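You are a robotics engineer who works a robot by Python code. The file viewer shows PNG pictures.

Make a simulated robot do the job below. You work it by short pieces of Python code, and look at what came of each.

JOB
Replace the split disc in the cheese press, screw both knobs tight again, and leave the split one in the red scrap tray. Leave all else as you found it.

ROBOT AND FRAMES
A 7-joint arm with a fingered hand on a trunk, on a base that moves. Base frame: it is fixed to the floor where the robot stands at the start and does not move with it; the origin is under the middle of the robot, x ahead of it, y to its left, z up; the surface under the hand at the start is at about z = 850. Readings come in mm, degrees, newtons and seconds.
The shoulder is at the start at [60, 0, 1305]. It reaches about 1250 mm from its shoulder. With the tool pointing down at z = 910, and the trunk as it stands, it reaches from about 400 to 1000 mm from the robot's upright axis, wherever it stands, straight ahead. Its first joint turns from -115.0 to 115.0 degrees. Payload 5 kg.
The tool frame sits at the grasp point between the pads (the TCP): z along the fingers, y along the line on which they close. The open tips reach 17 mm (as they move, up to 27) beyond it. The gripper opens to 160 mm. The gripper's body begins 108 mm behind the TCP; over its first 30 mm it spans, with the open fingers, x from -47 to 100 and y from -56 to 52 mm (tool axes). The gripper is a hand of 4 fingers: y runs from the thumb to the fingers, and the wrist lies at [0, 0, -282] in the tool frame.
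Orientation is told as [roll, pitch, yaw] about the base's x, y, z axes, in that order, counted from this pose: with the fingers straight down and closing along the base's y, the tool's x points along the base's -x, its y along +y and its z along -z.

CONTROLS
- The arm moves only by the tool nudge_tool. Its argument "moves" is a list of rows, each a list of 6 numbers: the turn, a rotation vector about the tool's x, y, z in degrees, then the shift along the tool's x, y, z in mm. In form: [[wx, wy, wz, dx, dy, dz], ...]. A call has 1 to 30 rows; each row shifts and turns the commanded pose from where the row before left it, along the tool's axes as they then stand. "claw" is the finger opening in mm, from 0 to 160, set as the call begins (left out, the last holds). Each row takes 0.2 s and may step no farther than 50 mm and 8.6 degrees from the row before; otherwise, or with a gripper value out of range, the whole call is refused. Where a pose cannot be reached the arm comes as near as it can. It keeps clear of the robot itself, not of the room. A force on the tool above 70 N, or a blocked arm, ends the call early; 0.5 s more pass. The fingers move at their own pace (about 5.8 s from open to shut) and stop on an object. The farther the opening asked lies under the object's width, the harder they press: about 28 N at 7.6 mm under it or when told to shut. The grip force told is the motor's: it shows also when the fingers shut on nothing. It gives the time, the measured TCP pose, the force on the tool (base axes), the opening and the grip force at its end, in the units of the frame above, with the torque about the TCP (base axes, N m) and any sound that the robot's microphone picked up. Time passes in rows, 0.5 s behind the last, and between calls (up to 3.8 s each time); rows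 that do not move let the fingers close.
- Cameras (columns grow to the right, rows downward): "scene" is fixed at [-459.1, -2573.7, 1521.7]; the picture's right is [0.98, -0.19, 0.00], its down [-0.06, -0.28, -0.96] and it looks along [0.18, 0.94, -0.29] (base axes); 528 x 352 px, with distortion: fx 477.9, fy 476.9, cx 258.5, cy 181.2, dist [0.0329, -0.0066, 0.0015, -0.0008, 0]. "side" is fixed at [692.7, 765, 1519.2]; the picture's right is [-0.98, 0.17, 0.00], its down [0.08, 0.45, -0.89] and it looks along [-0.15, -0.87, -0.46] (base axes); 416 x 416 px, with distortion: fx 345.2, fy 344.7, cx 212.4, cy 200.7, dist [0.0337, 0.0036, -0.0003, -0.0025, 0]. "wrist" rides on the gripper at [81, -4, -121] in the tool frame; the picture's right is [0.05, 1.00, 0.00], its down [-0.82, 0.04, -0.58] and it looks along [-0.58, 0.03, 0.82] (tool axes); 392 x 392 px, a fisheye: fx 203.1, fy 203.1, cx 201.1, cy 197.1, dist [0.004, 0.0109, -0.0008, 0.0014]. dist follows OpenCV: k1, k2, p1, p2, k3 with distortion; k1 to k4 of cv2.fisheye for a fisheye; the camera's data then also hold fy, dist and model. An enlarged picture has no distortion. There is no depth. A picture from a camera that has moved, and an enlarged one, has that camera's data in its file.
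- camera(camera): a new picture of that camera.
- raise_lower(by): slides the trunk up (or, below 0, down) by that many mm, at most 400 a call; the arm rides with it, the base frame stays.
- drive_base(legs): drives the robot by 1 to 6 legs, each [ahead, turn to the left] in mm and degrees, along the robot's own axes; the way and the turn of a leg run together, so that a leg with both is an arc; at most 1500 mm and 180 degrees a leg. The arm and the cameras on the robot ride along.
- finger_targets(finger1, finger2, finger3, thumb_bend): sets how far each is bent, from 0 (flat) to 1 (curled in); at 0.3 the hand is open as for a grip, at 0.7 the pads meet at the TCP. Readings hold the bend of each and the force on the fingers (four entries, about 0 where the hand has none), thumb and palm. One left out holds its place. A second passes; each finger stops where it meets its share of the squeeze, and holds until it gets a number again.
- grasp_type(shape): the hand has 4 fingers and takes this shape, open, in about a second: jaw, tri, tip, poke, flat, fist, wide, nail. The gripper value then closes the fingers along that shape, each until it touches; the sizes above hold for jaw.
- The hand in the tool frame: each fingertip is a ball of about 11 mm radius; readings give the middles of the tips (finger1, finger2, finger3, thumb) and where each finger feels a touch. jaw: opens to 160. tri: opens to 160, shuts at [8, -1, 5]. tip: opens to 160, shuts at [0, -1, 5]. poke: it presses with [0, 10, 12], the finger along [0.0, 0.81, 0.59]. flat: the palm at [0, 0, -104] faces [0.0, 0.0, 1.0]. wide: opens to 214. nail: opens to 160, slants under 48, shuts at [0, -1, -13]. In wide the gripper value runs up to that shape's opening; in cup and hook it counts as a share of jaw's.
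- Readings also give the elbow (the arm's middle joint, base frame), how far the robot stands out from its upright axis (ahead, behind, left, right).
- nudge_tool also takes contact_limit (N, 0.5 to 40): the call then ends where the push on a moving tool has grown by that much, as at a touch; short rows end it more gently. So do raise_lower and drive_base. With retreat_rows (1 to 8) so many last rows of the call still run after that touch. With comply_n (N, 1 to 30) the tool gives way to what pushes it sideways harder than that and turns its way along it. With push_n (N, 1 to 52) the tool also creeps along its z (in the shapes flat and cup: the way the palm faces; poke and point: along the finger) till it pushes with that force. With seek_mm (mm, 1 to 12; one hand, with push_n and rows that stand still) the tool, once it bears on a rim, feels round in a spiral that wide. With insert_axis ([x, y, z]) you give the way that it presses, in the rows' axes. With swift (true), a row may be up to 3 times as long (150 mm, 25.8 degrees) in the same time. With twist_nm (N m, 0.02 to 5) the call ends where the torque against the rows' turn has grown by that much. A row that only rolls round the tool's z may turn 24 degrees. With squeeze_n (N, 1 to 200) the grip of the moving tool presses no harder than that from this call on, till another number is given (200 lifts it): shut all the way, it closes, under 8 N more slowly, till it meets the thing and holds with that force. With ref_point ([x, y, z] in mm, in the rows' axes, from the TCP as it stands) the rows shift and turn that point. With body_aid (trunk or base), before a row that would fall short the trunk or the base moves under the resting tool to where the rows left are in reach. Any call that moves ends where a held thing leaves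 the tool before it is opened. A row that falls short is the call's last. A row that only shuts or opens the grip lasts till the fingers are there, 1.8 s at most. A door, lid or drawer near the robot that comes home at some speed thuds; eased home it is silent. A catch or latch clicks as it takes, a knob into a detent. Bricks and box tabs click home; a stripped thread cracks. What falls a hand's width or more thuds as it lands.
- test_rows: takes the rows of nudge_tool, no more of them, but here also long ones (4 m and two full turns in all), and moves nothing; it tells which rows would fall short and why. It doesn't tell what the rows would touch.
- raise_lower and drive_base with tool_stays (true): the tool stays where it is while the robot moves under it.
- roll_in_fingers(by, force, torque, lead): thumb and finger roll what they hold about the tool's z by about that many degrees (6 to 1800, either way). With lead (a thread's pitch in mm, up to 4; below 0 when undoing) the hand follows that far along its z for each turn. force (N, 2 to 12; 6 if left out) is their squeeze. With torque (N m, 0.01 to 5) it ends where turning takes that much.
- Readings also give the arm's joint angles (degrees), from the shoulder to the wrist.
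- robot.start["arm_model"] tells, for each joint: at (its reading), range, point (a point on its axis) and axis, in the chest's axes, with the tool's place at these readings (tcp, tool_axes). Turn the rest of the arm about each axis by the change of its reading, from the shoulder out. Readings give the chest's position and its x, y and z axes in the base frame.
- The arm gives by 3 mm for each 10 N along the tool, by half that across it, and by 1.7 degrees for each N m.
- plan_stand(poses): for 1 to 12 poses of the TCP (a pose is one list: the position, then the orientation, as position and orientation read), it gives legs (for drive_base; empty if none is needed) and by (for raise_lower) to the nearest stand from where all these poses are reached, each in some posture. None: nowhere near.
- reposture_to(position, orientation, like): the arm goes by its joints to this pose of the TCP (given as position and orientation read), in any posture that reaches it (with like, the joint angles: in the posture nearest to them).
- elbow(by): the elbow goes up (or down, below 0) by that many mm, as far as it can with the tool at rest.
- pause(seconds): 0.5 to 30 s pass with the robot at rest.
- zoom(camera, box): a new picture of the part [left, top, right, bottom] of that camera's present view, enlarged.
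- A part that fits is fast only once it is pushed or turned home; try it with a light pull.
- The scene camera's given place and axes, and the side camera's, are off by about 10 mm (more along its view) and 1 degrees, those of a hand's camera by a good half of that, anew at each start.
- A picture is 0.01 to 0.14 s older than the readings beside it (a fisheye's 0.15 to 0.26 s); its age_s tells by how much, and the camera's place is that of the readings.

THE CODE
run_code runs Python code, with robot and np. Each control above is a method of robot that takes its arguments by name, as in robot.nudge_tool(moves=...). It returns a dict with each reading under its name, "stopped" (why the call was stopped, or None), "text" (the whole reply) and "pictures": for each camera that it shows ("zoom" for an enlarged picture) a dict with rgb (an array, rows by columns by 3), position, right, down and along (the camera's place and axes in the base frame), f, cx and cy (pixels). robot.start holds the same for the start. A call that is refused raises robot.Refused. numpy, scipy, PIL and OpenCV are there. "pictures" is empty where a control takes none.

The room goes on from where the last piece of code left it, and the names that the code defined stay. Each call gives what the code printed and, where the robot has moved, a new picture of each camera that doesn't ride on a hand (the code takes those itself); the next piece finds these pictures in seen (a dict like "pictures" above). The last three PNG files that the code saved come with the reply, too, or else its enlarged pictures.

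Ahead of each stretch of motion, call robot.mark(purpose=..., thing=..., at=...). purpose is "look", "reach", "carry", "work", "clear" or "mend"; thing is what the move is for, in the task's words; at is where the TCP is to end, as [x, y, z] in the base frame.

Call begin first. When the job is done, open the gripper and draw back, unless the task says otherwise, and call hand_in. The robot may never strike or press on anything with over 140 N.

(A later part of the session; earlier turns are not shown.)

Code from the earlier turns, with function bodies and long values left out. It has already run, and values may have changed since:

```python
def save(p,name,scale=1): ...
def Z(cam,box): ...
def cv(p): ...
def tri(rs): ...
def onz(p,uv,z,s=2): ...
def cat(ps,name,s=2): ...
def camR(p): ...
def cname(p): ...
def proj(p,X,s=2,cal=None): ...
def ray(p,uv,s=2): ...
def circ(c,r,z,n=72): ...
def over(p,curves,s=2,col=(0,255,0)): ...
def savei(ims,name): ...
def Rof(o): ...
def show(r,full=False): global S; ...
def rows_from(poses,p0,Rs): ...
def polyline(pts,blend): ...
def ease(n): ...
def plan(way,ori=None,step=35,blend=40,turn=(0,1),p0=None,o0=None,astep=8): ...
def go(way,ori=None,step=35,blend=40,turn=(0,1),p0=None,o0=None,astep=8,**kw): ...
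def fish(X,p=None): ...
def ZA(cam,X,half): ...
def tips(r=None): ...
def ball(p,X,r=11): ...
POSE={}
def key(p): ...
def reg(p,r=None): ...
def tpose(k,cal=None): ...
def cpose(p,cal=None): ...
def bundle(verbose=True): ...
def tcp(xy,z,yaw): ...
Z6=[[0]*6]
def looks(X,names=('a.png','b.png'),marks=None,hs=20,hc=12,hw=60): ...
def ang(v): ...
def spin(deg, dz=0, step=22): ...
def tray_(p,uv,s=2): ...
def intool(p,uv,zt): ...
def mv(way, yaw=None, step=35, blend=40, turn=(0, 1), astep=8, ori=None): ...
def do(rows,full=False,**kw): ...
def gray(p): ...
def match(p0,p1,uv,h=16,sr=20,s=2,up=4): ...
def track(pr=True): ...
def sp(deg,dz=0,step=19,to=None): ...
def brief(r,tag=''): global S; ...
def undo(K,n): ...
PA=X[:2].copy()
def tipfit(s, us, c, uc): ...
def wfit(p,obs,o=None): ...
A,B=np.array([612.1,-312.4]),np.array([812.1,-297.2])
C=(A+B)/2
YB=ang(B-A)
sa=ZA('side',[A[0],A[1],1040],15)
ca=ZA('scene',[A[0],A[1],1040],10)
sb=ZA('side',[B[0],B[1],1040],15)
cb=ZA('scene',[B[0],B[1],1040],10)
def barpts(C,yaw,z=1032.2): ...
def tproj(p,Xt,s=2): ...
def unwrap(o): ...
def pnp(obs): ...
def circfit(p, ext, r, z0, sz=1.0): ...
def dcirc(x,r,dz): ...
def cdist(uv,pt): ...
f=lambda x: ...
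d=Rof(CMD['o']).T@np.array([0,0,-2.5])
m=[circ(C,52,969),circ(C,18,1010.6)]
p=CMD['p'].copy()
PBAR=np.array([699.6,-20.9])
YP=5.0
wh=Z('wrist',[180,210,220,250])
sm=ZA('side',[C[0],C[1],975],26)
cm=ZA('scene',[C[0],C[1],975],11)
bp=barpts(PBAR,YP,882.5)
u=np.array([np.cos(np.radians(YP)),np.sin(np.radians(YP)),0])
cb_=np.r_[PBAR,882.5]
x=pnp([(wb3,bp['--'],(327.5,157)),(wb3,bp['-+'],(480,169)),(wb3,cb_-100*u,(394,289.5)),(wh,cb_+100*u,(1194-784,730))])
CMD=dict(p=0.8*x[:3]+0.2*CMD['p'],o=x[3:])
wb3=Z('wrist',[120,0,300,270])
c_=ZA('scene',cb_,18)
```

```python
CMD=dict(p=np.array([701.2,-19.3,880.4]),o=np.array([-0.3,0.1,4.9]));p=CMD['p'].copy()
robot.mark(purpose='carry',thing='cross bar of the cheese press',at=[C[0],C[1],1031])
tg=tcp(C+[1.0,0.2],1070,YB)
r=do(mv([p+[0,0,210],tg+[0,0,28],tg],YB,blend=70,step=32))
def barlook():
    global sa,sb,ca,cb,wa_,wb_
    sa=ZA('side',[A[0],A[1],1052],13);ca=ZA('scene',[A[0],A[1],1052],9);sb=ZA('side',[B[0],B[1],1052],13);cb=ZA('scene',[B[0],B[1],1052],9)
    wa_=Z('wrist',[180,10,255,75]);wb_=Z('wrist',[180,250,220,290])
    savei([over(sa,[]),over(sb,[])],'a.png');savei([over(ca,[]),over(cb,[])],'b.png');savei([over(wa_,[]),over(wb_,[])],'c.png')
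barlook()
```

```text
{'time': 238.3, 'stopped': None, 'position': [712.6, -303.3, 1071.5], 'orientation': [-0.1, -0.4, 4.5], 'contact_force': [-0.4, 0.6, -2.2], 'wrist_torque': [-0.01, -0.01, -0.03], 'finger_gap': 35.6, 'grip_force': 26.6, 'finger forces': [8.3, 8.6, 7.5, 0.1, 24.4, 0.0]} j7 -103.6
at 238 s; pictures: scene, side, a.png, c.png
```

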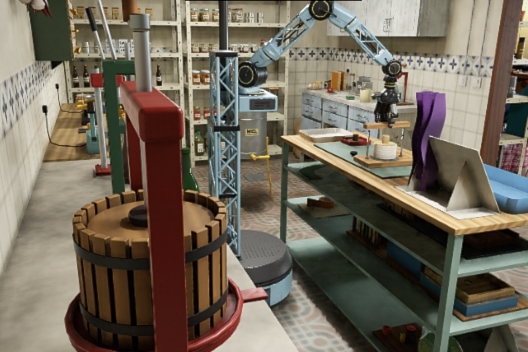

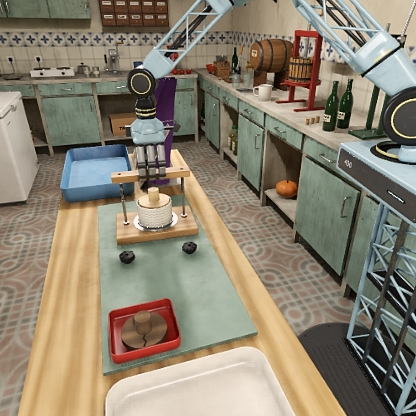

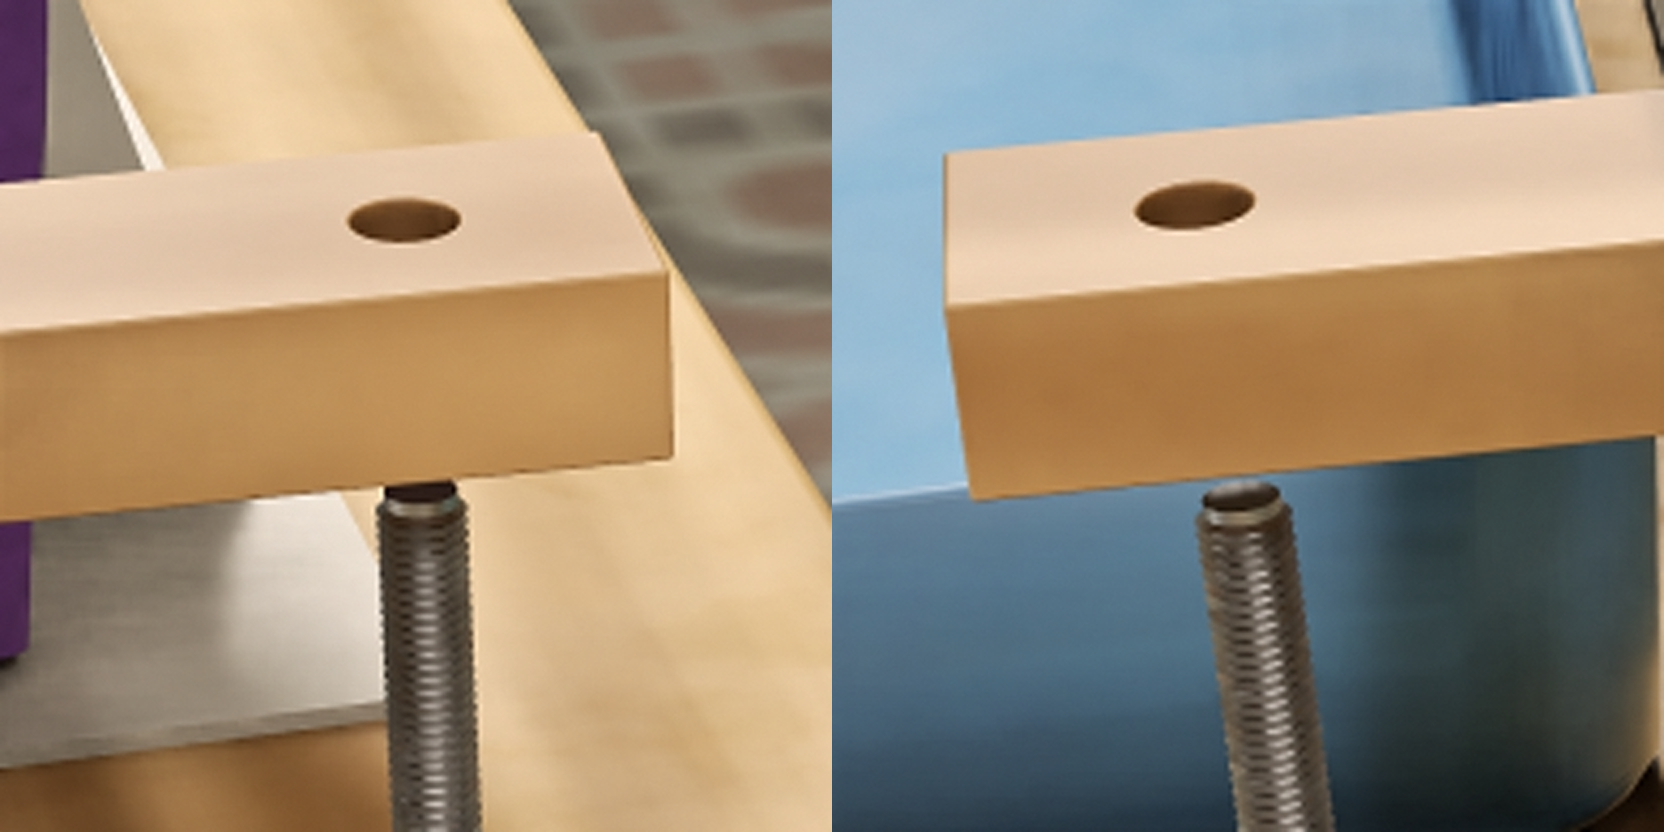

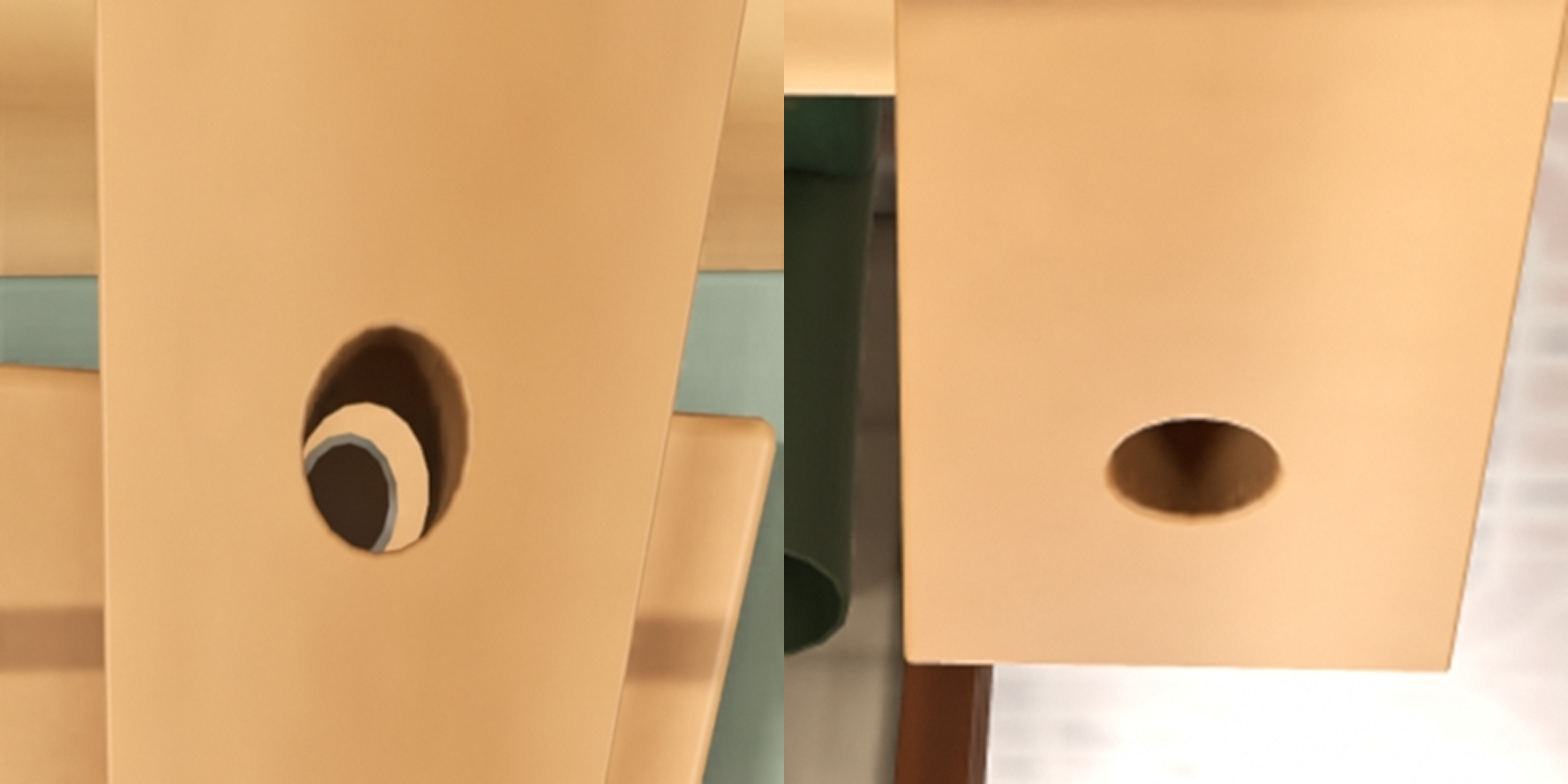

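View /workdir/runs/start0/b.png

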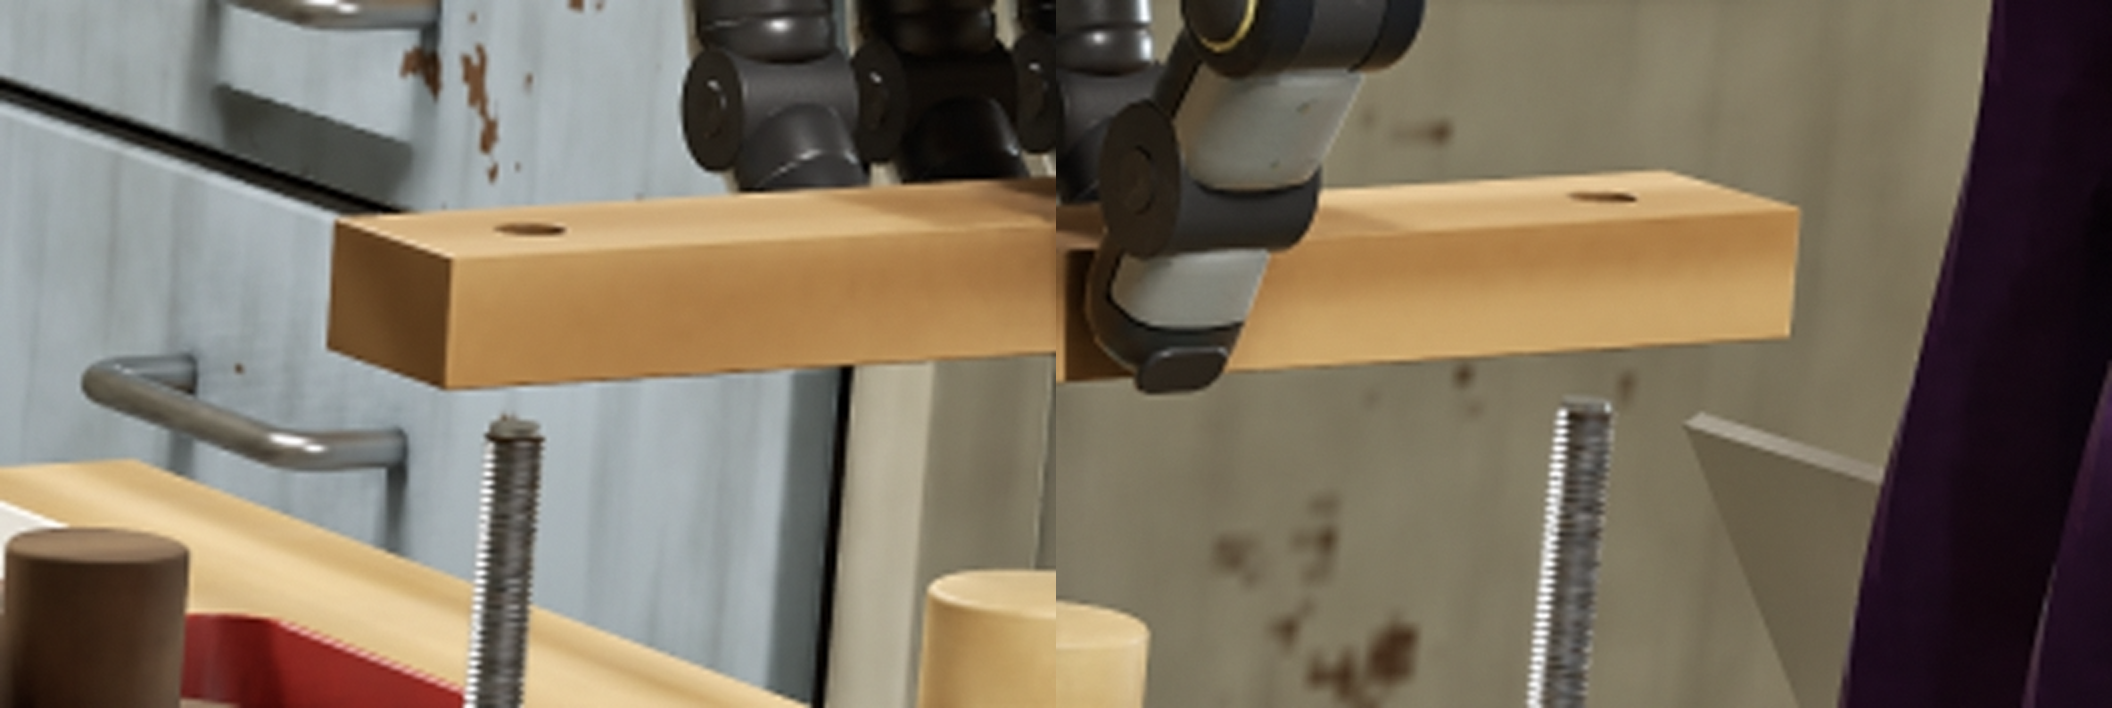

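```python
hA=tri([ray(sa,(404.5,220)),ray(ca,(530,230))]);hB=tri([ray(sb,(1195-832,205.5)),ray(cb,(1603-1056,197))])
rA=tri([ray(sa,(421,490)),ray(ca,(516,428))]);rB=tri([ray(sb,(1241.5-832,496.5)),ray(cb,(1586-1056,405))])
print(hA,hB,rA,rB,sep='\n');print(hA[0]-rA[0],hB[0]-rB[0])
print('roll check',tri([ray(sa,(667,270)),ray(ca,(333,220))]),tri([ray(sa,(596,132)),ray(ca,(452,257))]),tri([ray(sb,(946-832,308)),ray(cb,(1669-1056,171))]),tri([ray(sb,(946-832,154)),ray(cb,(1800-1056,207))]))
print('tool: hole A',intool(wa_,(387,443),-2),'hole bottom',intool(wa_,(363,490),20),'rod',intool(wa_,(346,501),30),'hole B',intool(wb_,(1194-784,470),-2))
```

```text
(array([ 612.61, -311.62, 1074.68]), array([0.16, 0.16]))
(array([ 812.62, -296.28, 1076.19]), array([0.07, 0.07]))
(array([ 612.05, -313.44, 1042.2 ]), array([0.23, 0.23]))
(array([ 812.1 , -298.84, 1041.66]), array([0.41, 0.41]))
[ 0.56  1.82 32.47] [ 0.51  2.56 34.54]
roll check (array([ 586.11, -294.02, 1074.06]), array([0.38, 0.38])) (array([ 589.64, -332.43, 1074.83]), array([0.31, 0.31])) (array([ 836.03, -275.01, 1075.95]), array([0.19, 0.19])) (array([ 839.04, -313.57, 1076.74]), array([0.01, 0.01]))
tool: hole A [100.35  -0.65  -2.  ] hole bottom [100.8   -0.83  20.  ] rod [101.34  -1.74  30.  ] hole B [-103.04   -0.17   -2.  ]
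at 238 s; pictures: none, as the robot has not moved
```

```python
CMD=dict(p=np.array([713.,-303.2,1071.5]),o=np.array([-0.1,-0.4,4.5]));p=CMD['p'].copy()
r=do(mv([p+[-0.35,-1.3,-8]],ori=[0.1,0.1,4.35],step=4))
def barlook():
    global sa,sb,ca,cb,wa_
    sa=ZA('side',[A[0],A[1],1052],13);ca=ZA('scene',[A[0],A[1],1052],9);sb=ZA('side',[B[0],B[1],1052],13);cb=ZA('scene',[B[0],B[1],1052],9)
    wa_=Z('wrist',[180,10,255,75])
    savei([over(sa,[]),over(sb,[])],'a.png');savei([over(ca,[])[:,:800],over(cb,[])[:,:800]],'b.png');savei([over(wa_,[])],'c.png')
barlook()
```

```text
{'time': 239.3, 'stopped': None, 'position': [712.0, -303.4, 1063.4], 'orientation': [-0.1, 0.1, 4.5], 'contact_force': [0.2, -0.6, -0.8], 'wrist_torque': [0.02, 0.02, 0.01], 'finger_gap': 35.6, 'grip_force': 26.3, 'finger forces': [8.3, 8.5, 7.7, 0.1, 24.4, 0.0]} j7 -103.6
at 239 s; pictures: scene, side, a.png, b.png, c.png
```

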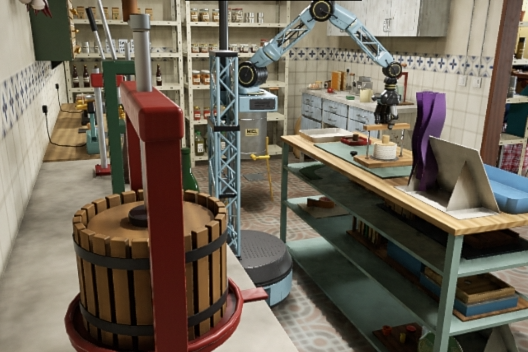

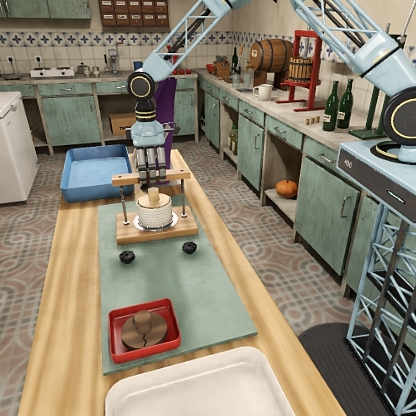

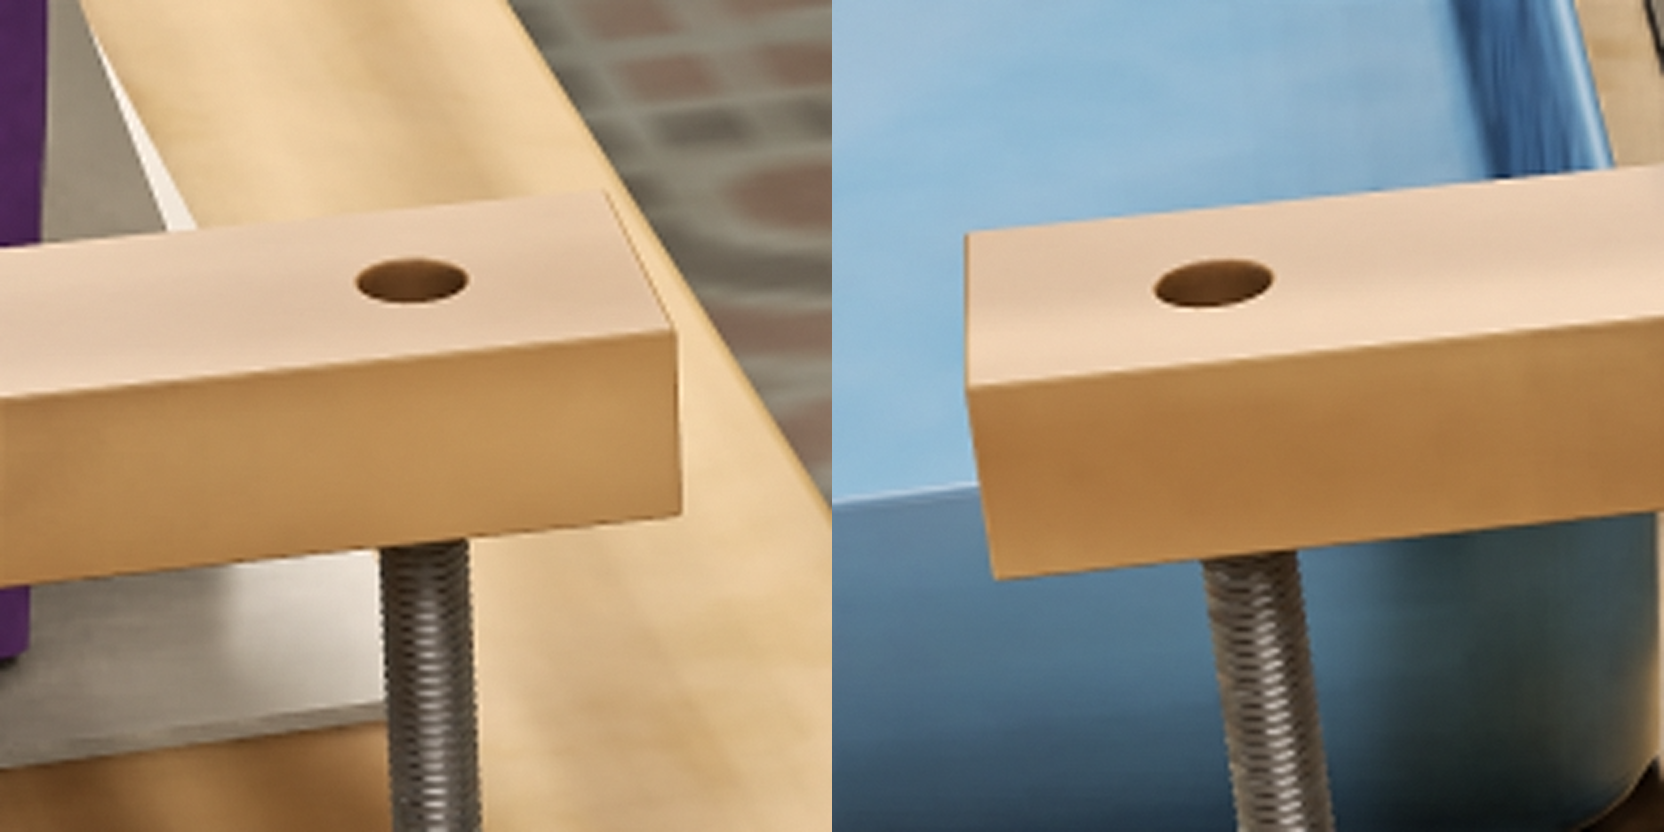

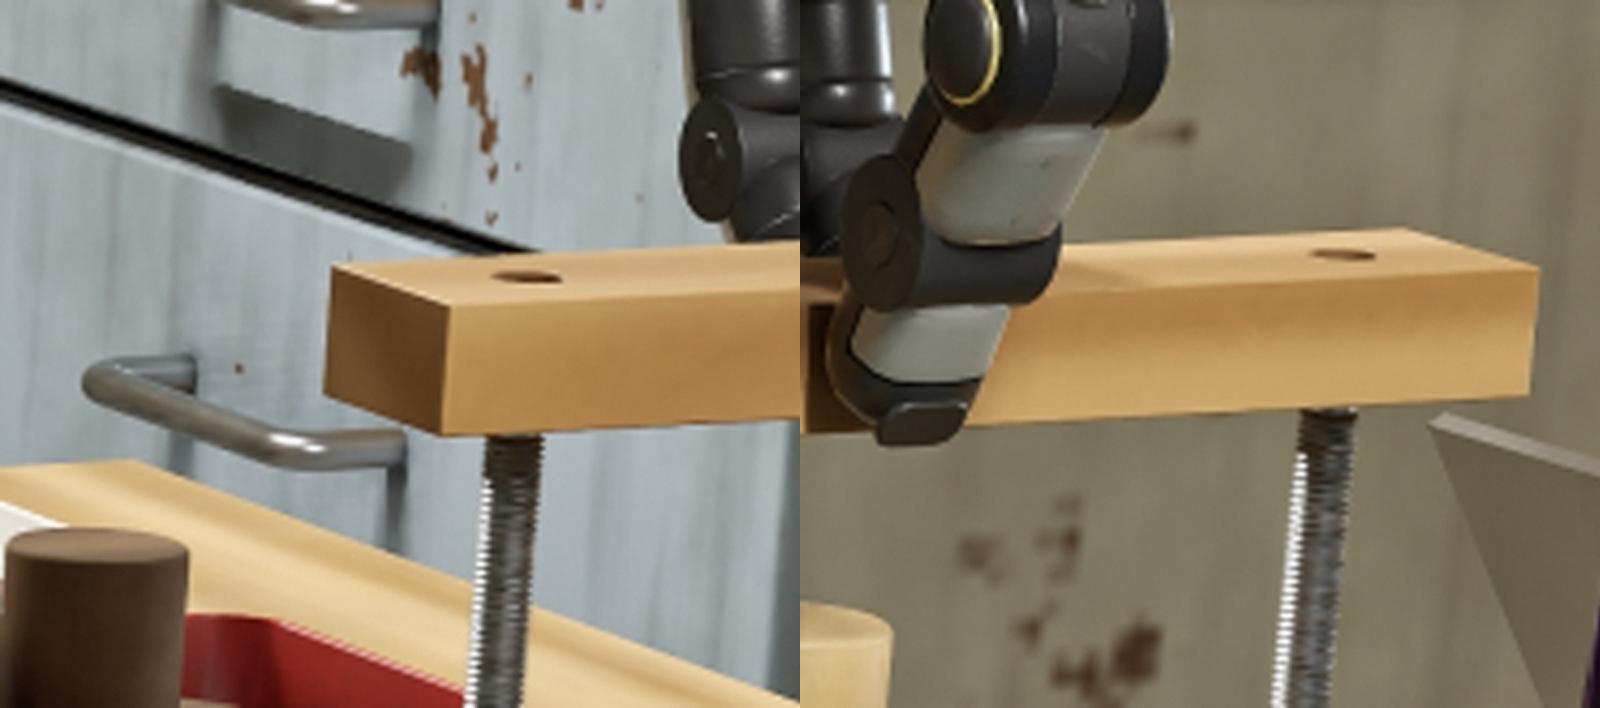

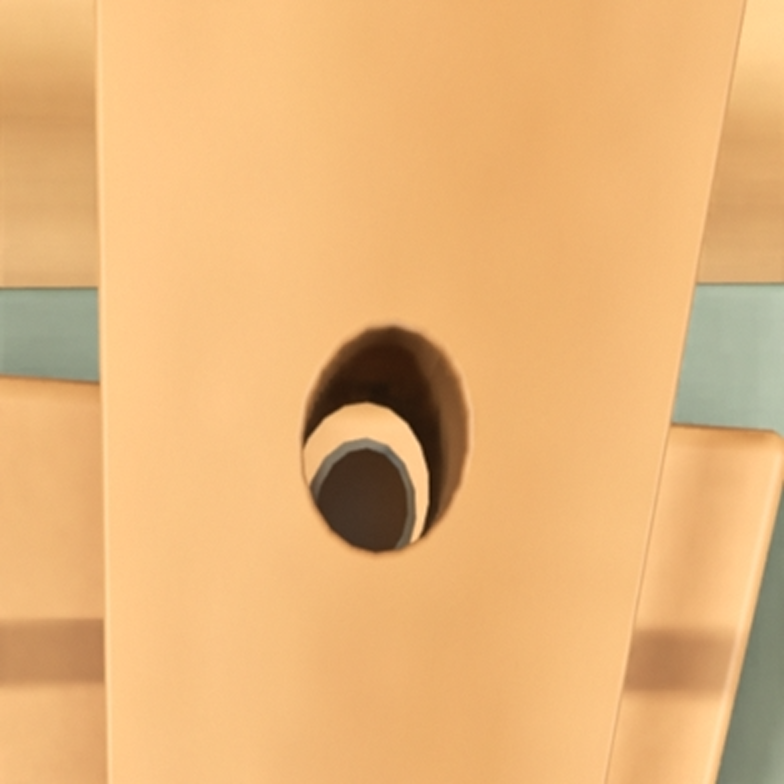

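```python
print(tri([ray(sa,(412,280.5)),ray(ca,(527,277))]),tri([ray(sb,(1214-832,283)),ray(cb,(1343-800,255))]))
print('rod',intool(wa_,(362,507),22.5))
p=CMD['p'].copy()
r=do(mv([p+[0.5,-0.1,-1.5],p+[0.5,-0.1,-39]],step=2.8,blend=1),contact_limit=5,full=True)
sbar=Z('side',[105,150,205,250]);cbar=Z('scene',[355,105,425,155]);wa_=Z('wrist',[180,10,255,75])
savei([over(wa_,[]),over(sbar,[])],'a.png');savei([over(cbar,[])],'b.png')
```

```text
(array([ 612.07, -312.9 , 1067.12]), array([0.11, 0.11])) (array([ 812.  , -297.94, 1066.71]), array([0.07, 0.07]))
rod [100.04  -0.65  22.5 ]
time: 243.3
position: [714.7, -304.4, 1029.8]
orientation: [-0.1, 0.1, 4.5]
contact_force: [-0.7, -1.0, 0.2]
wrist_torque: [0.01, -0.02, -0.01]
finger_gap: 36.2
grip_force: 26.2
shape: jaw
bend: [0.62, 0.62, 0.62, 0.61]
finger forces: [8.6, 9.7, 7.5, 0.0, 25.9, 0.0]
fingertips: [[29.6, 28.0, 6.2], [-0.4, 26.5, 5.3], [-30.0, 28.5, 6.1], [0.1, -30.1, 4.0]]
touch: [[30.6, 19.5, 6.7], [-0.2, 20.0, 5.6], [-29.9, 18.7, 6.3], [0.3, -20.6, 4.0]]
joint angles: [39.4, 46.9, 20.9, 93.6, -22.3, 43.7, -102.8]
elbow: [373.5, -240.1, 1616.6]
joints allow a turn about the tool's z of: [330.0, -90.0]
trunk travel left (down, up): [-660.0, 330.0]
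robot x, y, heading: [-0.8, 2.0, -0.3]
stands out: [774.0, 310.0, 350.0, 388.0]
chest position: [0.3, -0.6, 1304.1]
chest axes: [[1.0, 0.0, -0.0001], [0.0, 1.0, 0.0001], [0.0001, -0.0001, 1.0]]
stopped in row 17: the force on the tool changed by as much as was asked; the commanded pose now lies on the row's line, as far along as the tool got
at 243 s; pictures: scene, side, a.png, b.png
```

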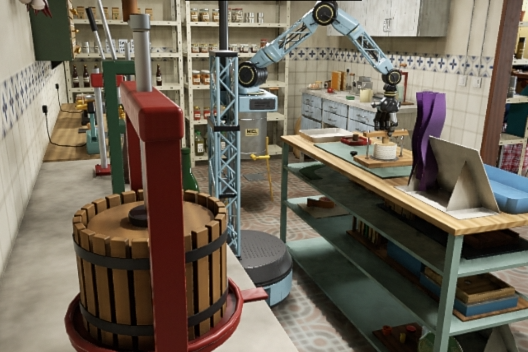

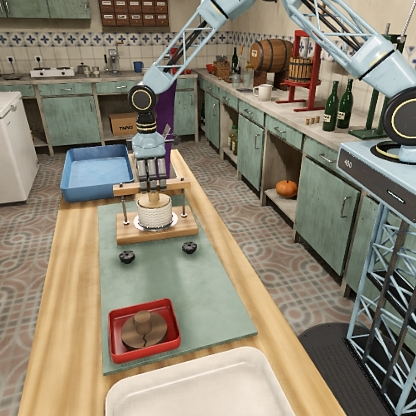

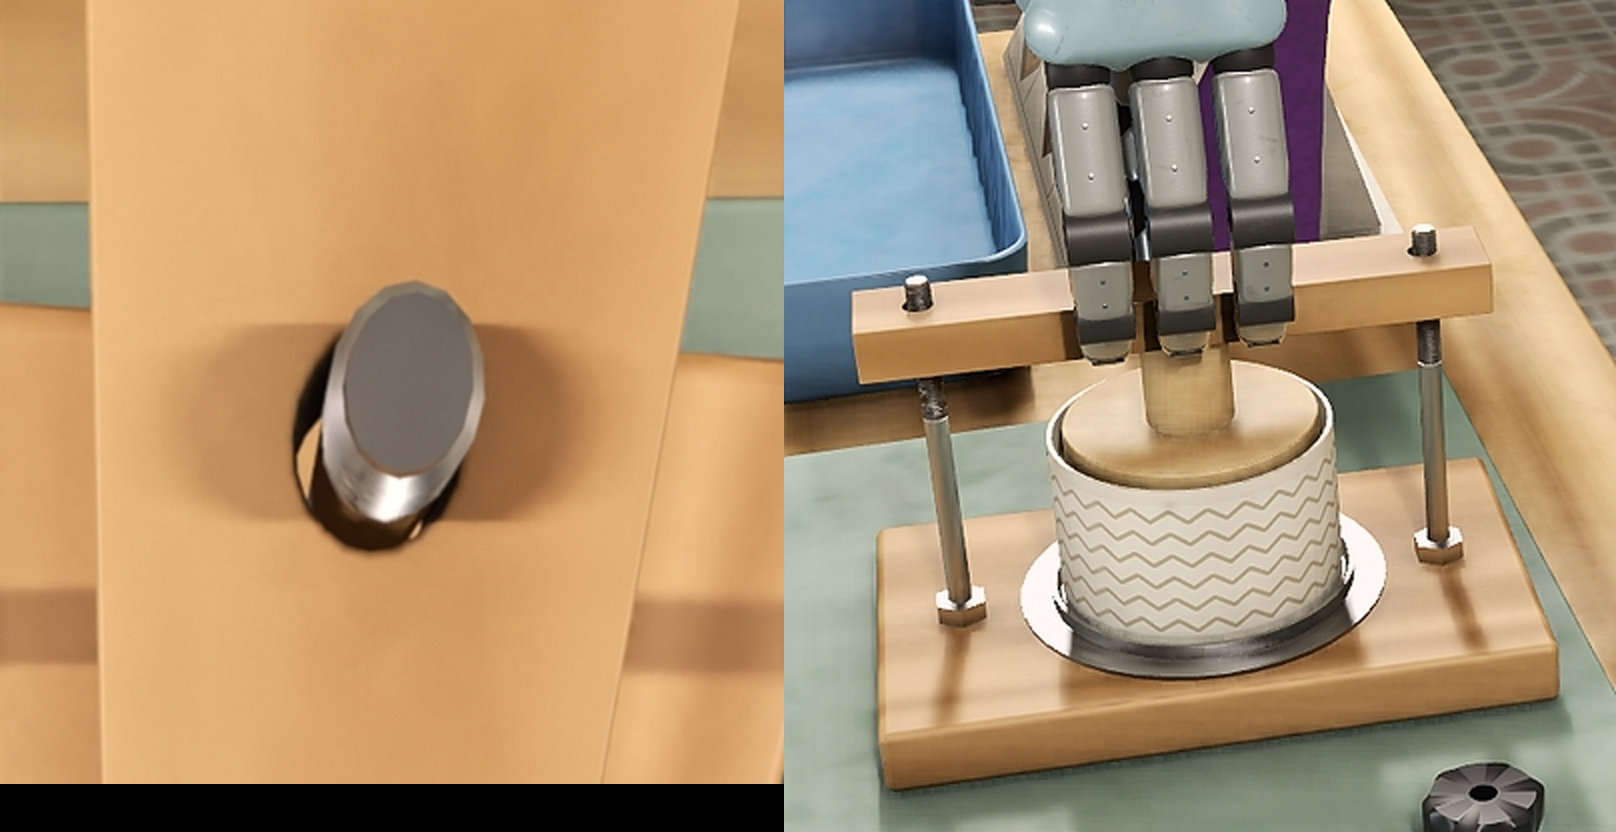

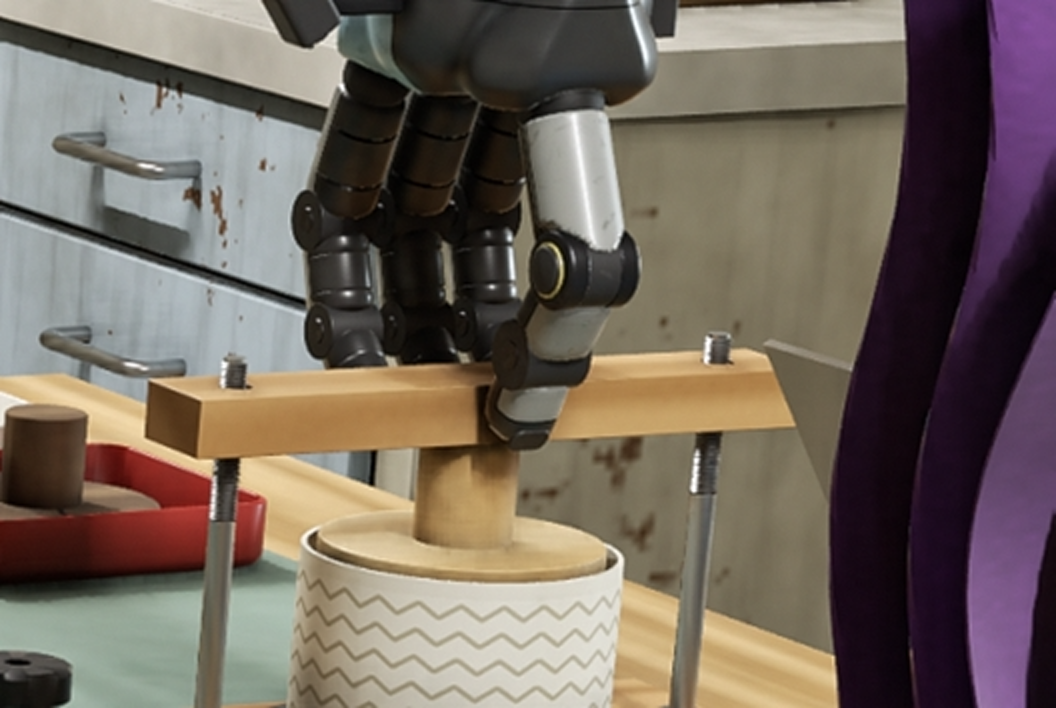

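```python
CMD=dict(p=np.array([713.8,-304.5,1030.]),o=np.array([-0.1,0.1,4.45]));p=CMD['p'].copy()
robot.mark(purpose='clear',thing='cross bar of the cheese press',at=[p[0],p[1],1070])
show(robot.grasp_type(shape='tip'))
PC=np.array([0,-0.6,0])
robot.mark(purpose='reach',thing='near knob',at=[PA[0],PA[1],885])
r=do(mv([p+[0,0,65],[PA[0],PA[1],1085],tcp(PA,915,7.5)],7.5,blend=45,step=28),claw=58)
wk=ZA('wrist',np.r_[PA,886.6],60);cbar=Z('scene',[355,105,425,155])
savei([over(wk,[np.r_[PA,886.6]]),over(cbar,[])],'a.png')
```

```text
{'time': 244.2, 'stopped': None, 'position': [714.5, -304.3, 1029.8], 'orientation': [-0.1, 0.1, 4.5], 'contact_force': [0.1, -0.4, 1.1], 'wrist_torque': [-0.03, -0.02, 0.02], 'finger_gap': 160.1, 'grip_force': 0.0, 'finger forces': [0.1, 0.0, 0.1, 0.0, 0.0, 0.0]} j7 -102.8
{'time': 248.1, 'stopped': None, 'position': [612.1, -134.9, 913.9], 'orientation': [0.5, 0.1, 7.4], 'contact_force': [-0.3, 0.1, 0.9], 'wrist_torque': [0.03, -0.02, -0.03], 'finger_gap': 57.7, 'grip_force': 0.1, 'finger forces': [0.0, 0.0, 0.0, 0.0, 0.0, 0.0]} j7 -85.7
at 248 s; pictures: scene, side, a.png
```

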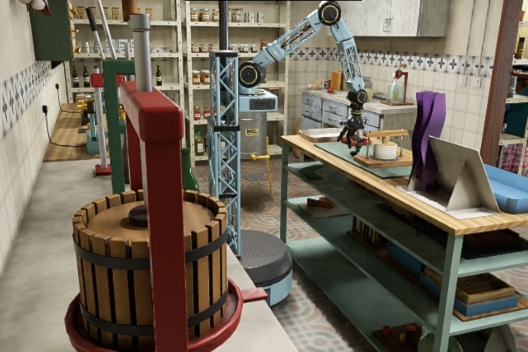

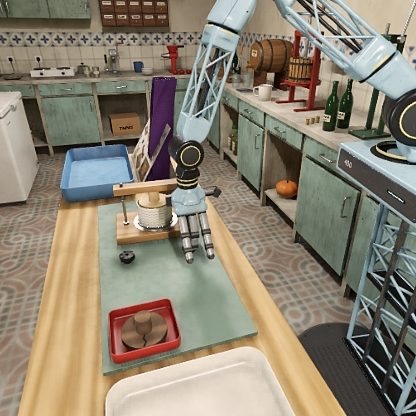

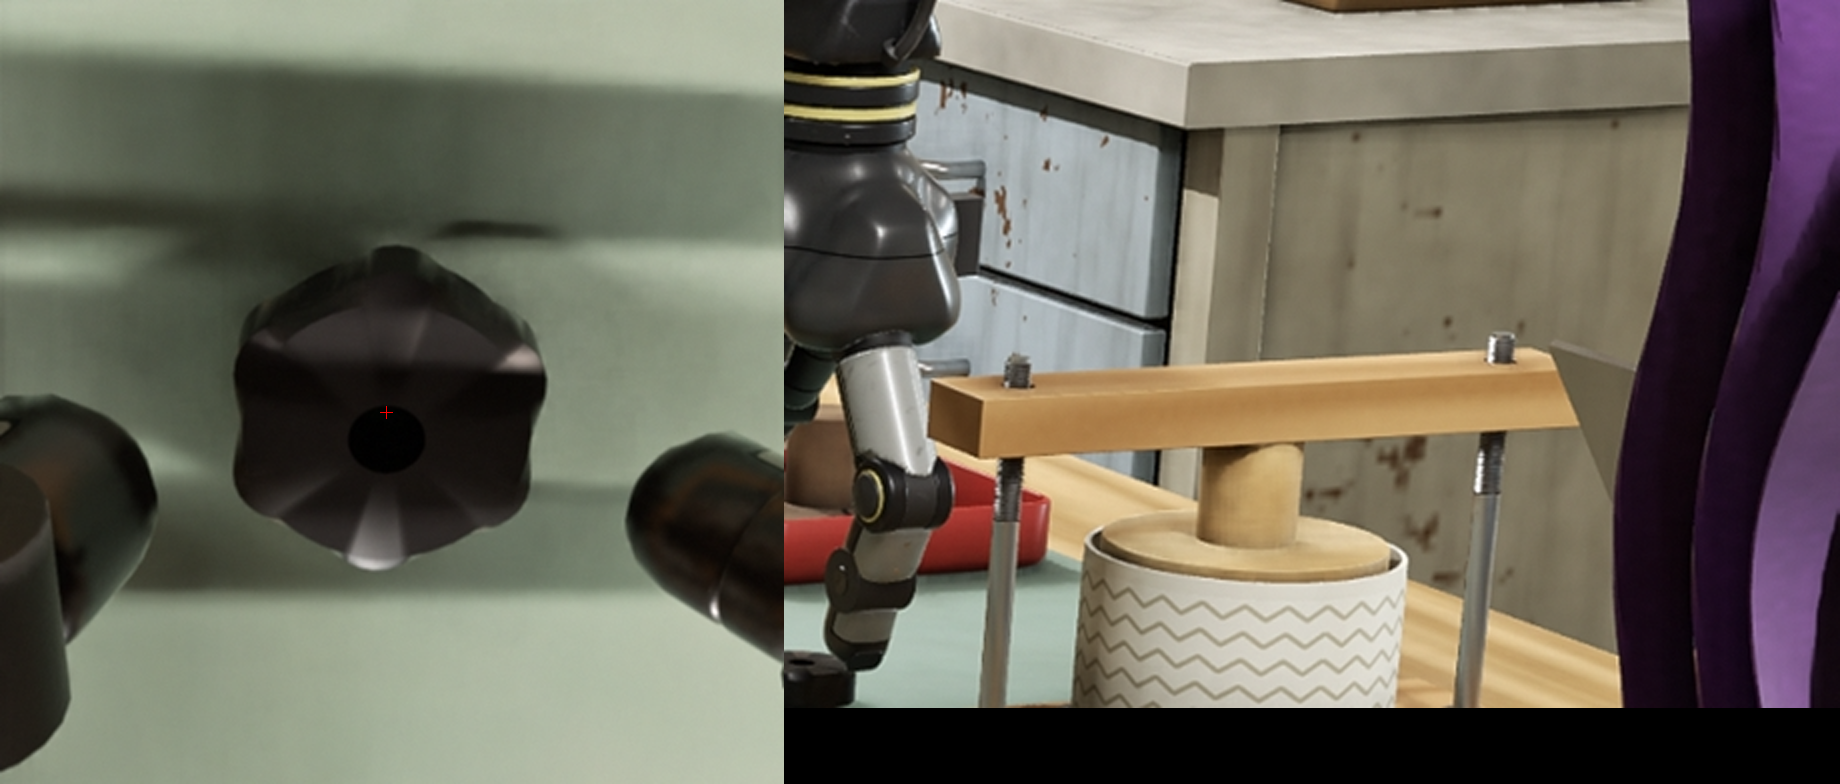

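```python
kt=intool(wk,(387,439),28.0);print(kt,wk['f'],POSE[key(wk)]['t'])
o=np.array([0.45,0.1,7.4]);est=np.r_[PA,886.6]-Rof(o)@kt;print(est,CMD)
CMD=dict(p=0.65*est+0.35*CMD['p'],o=0.65*o+0.35*CMD['o'])
r=do(mv([tcp(PA,885,7.5)],7.5,step=10),claw=52)
wk0=Z('wrist',[150,120,270,240])
r=do(Z6*3,claw=32,squeeze_n=14,full=True)
wk=Z('wrist',[150,120,270,240]);ck=ZA('scene',np.r_[PA,880],10)
savei([over(wk0,[]),over(wk,[])],'a.png');savei([over(ck,[np.r_[PA,886.6]])],'b.png')
```

```text
[-2.85 -1.39 28.  ] 606.3 [ 613.57 -135.03  915.54]
[ 609.88 -135.94  914.61] {'p': array([ 612.73, -136.15,  915.  ]), 'o': array([0. , 0. , 7.5])}
{'time': 249.8, 'stopped': None, 'position': [612.1, -135.7, 883.6], 'orientation': [0.0, 0.2, 7.5], 'contact_force': [0.1, 0.5, 0.6], 'wrist_torque': [-0.01, -0.01, -0.01], 'finger_gap': 51.5, 'grip_force': 0.1, 'finger forces': [0.1, 0.1, 0.0, 0.0, 0.0, 0.0]} j7 -84.2
time: 251.5
position: [612.1, -135.5, 883.7]
orientation: [0.0, 0.2, 7.5]
contact_force: [0.0, -0.4, 0.0]
mean force: [-0.03, -0.06, 0.24]
wrist_torque: [-0.02, -0.02, -0.04]
finger_gap: 42.1
grip_force: 14.5
shape: tip
bend: [0.19, 0.61, 0.22, 0.59]
finger forces: [0.0, 12.3, 0.0, 0.1, 12.8, 0.0]
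fingertips: [[30.3, 104.3, -0.2], [0.1, 29.9, 6.4], [-28.9, 100.9, 1.6], [-0.6, -34.1, 4.3]]
touch: [-, [-1.6, 21.8, 6.1], -, [0.2, -23.6, 4.1]]
joint angles: [23.4, 49.9, 11.6, 115.4, -30.4, 17.8, -84.2]
elbow: [438.6, -155.4, 1596.1]
joints allow a turn about the tool's z of: [340.0, -120.0]
trunk travel left (down, up): [-660.0, 330.0]
robot x, y, heading: [-0.8, 2.0, -0.3]
stands out: [674.0, 310.0, 350.0, 350.0]
chest position: [0.4, -0.5, 1304.2]
chest axes: [[1.0, 0.0, -0.0001], [0.0, 1.0, 0.0], [0.0001, 0.0, 1.0]]
at 251 s; pictures: scene, side, a.png, b.png
```

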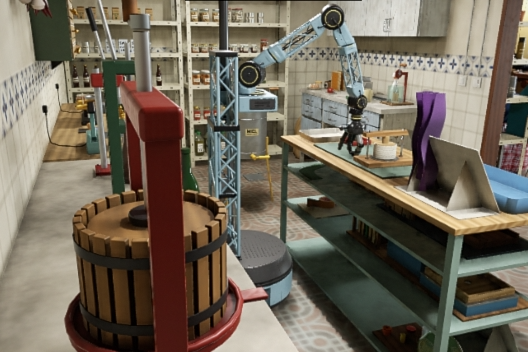

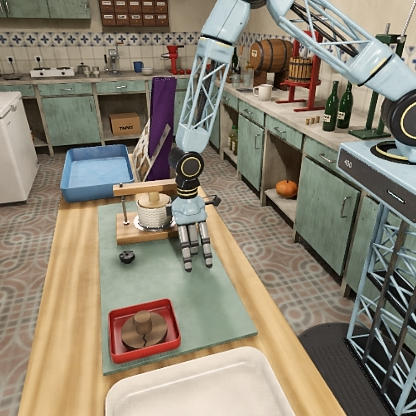

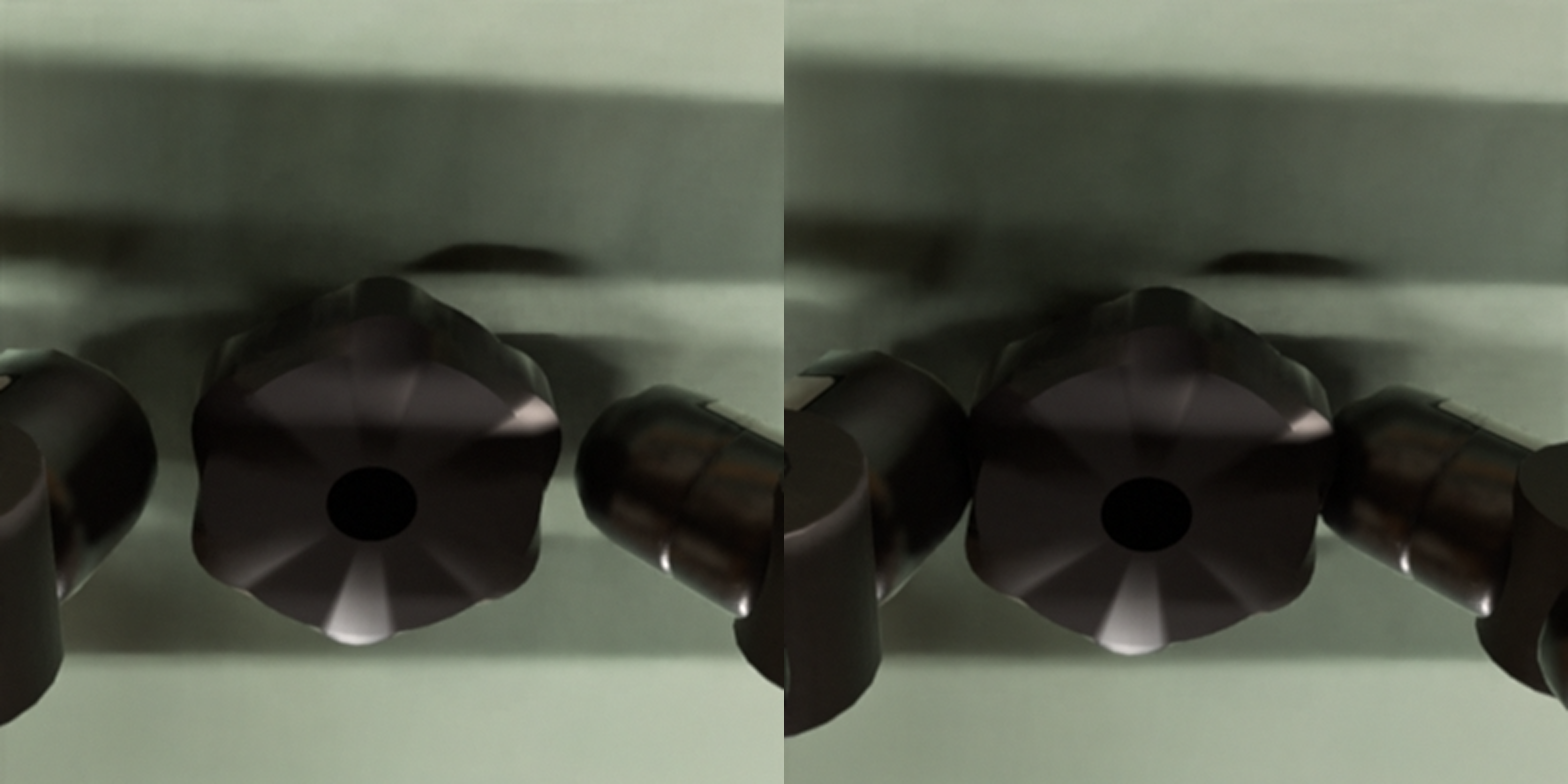

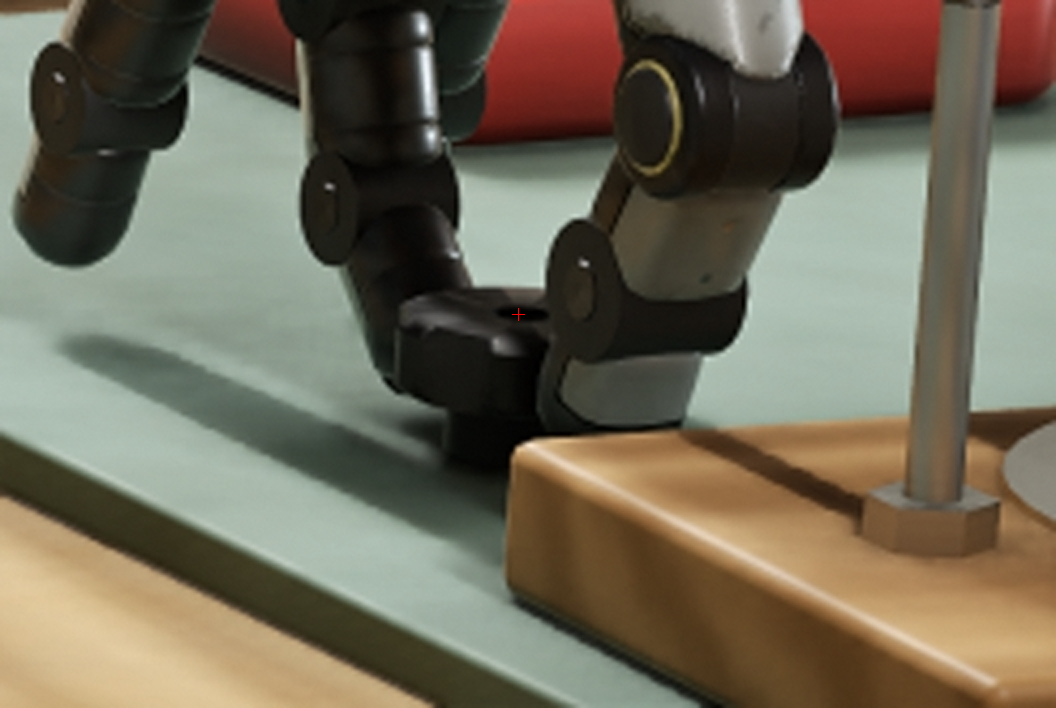

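```python
print(intool(wk0,(372,504),-2.5),intool(wk,(1147-784,514),-2.7))
CMD=dict(p=np.array([612.1,-135.6,884.]),o=np.array([0,0.2,7.5]));p=CMD['p'].copy()
PC=np.array([-0.7,-1.7,0])
robot.mark(purpose='carry',thing='near knob',at=[A[0],A[1],1064])
tg=tcp(A,1073,67)
r=do(mv([p+[0,0,215],tg+[0,0,30],tg],67,blend=60,step=34,turn=(0.1,0.9)))
def knoblook(K,z=1055):
    global sk,ck,wk
    sk=ZA('side',[K[0],K[1],z],13);ck=ZA('scene',[K[0],K[1],z],7);wk=Z('wrist',[150,110,270,230])
    savei([over(sk,[]),over(wk,[])],'a.png');savei([over(ck,[])],'b.png')
knoblook(A);print(track())
```

```text
[-0.52 -0.49 -2.5 ] [-1.87 -1.47 -2.7 ]
{'time': 254.7, 'stopped': None, 'position': [610.7, -314.5, 1072.8], 'orientation': [-0.2, 0.1, 66.8], 'contact_force': [-0.1, 0.1, -0.7], 'wrist_torque': [0.02, 0.0, -0.03], 'finger_gap': 42.1, 'grip_force': 13.9, 'finger forces': [0.0, 12.3, 0.1, 0.1, 12.8, 0.0]} j7 -156.9
shift [ 0.08 -1.29] res [0.03 0.03 0.04 0.03] 0.98 0.99
shift [ 0.05 -0.42] res [-0.06 -0.01 -0.09  0.17] 0.99 0.99
[array([ 612.17, -312.29]), array([ 812.14, -297.24])]
at 255 s; pictures: scene, side, a.png, b.png
```

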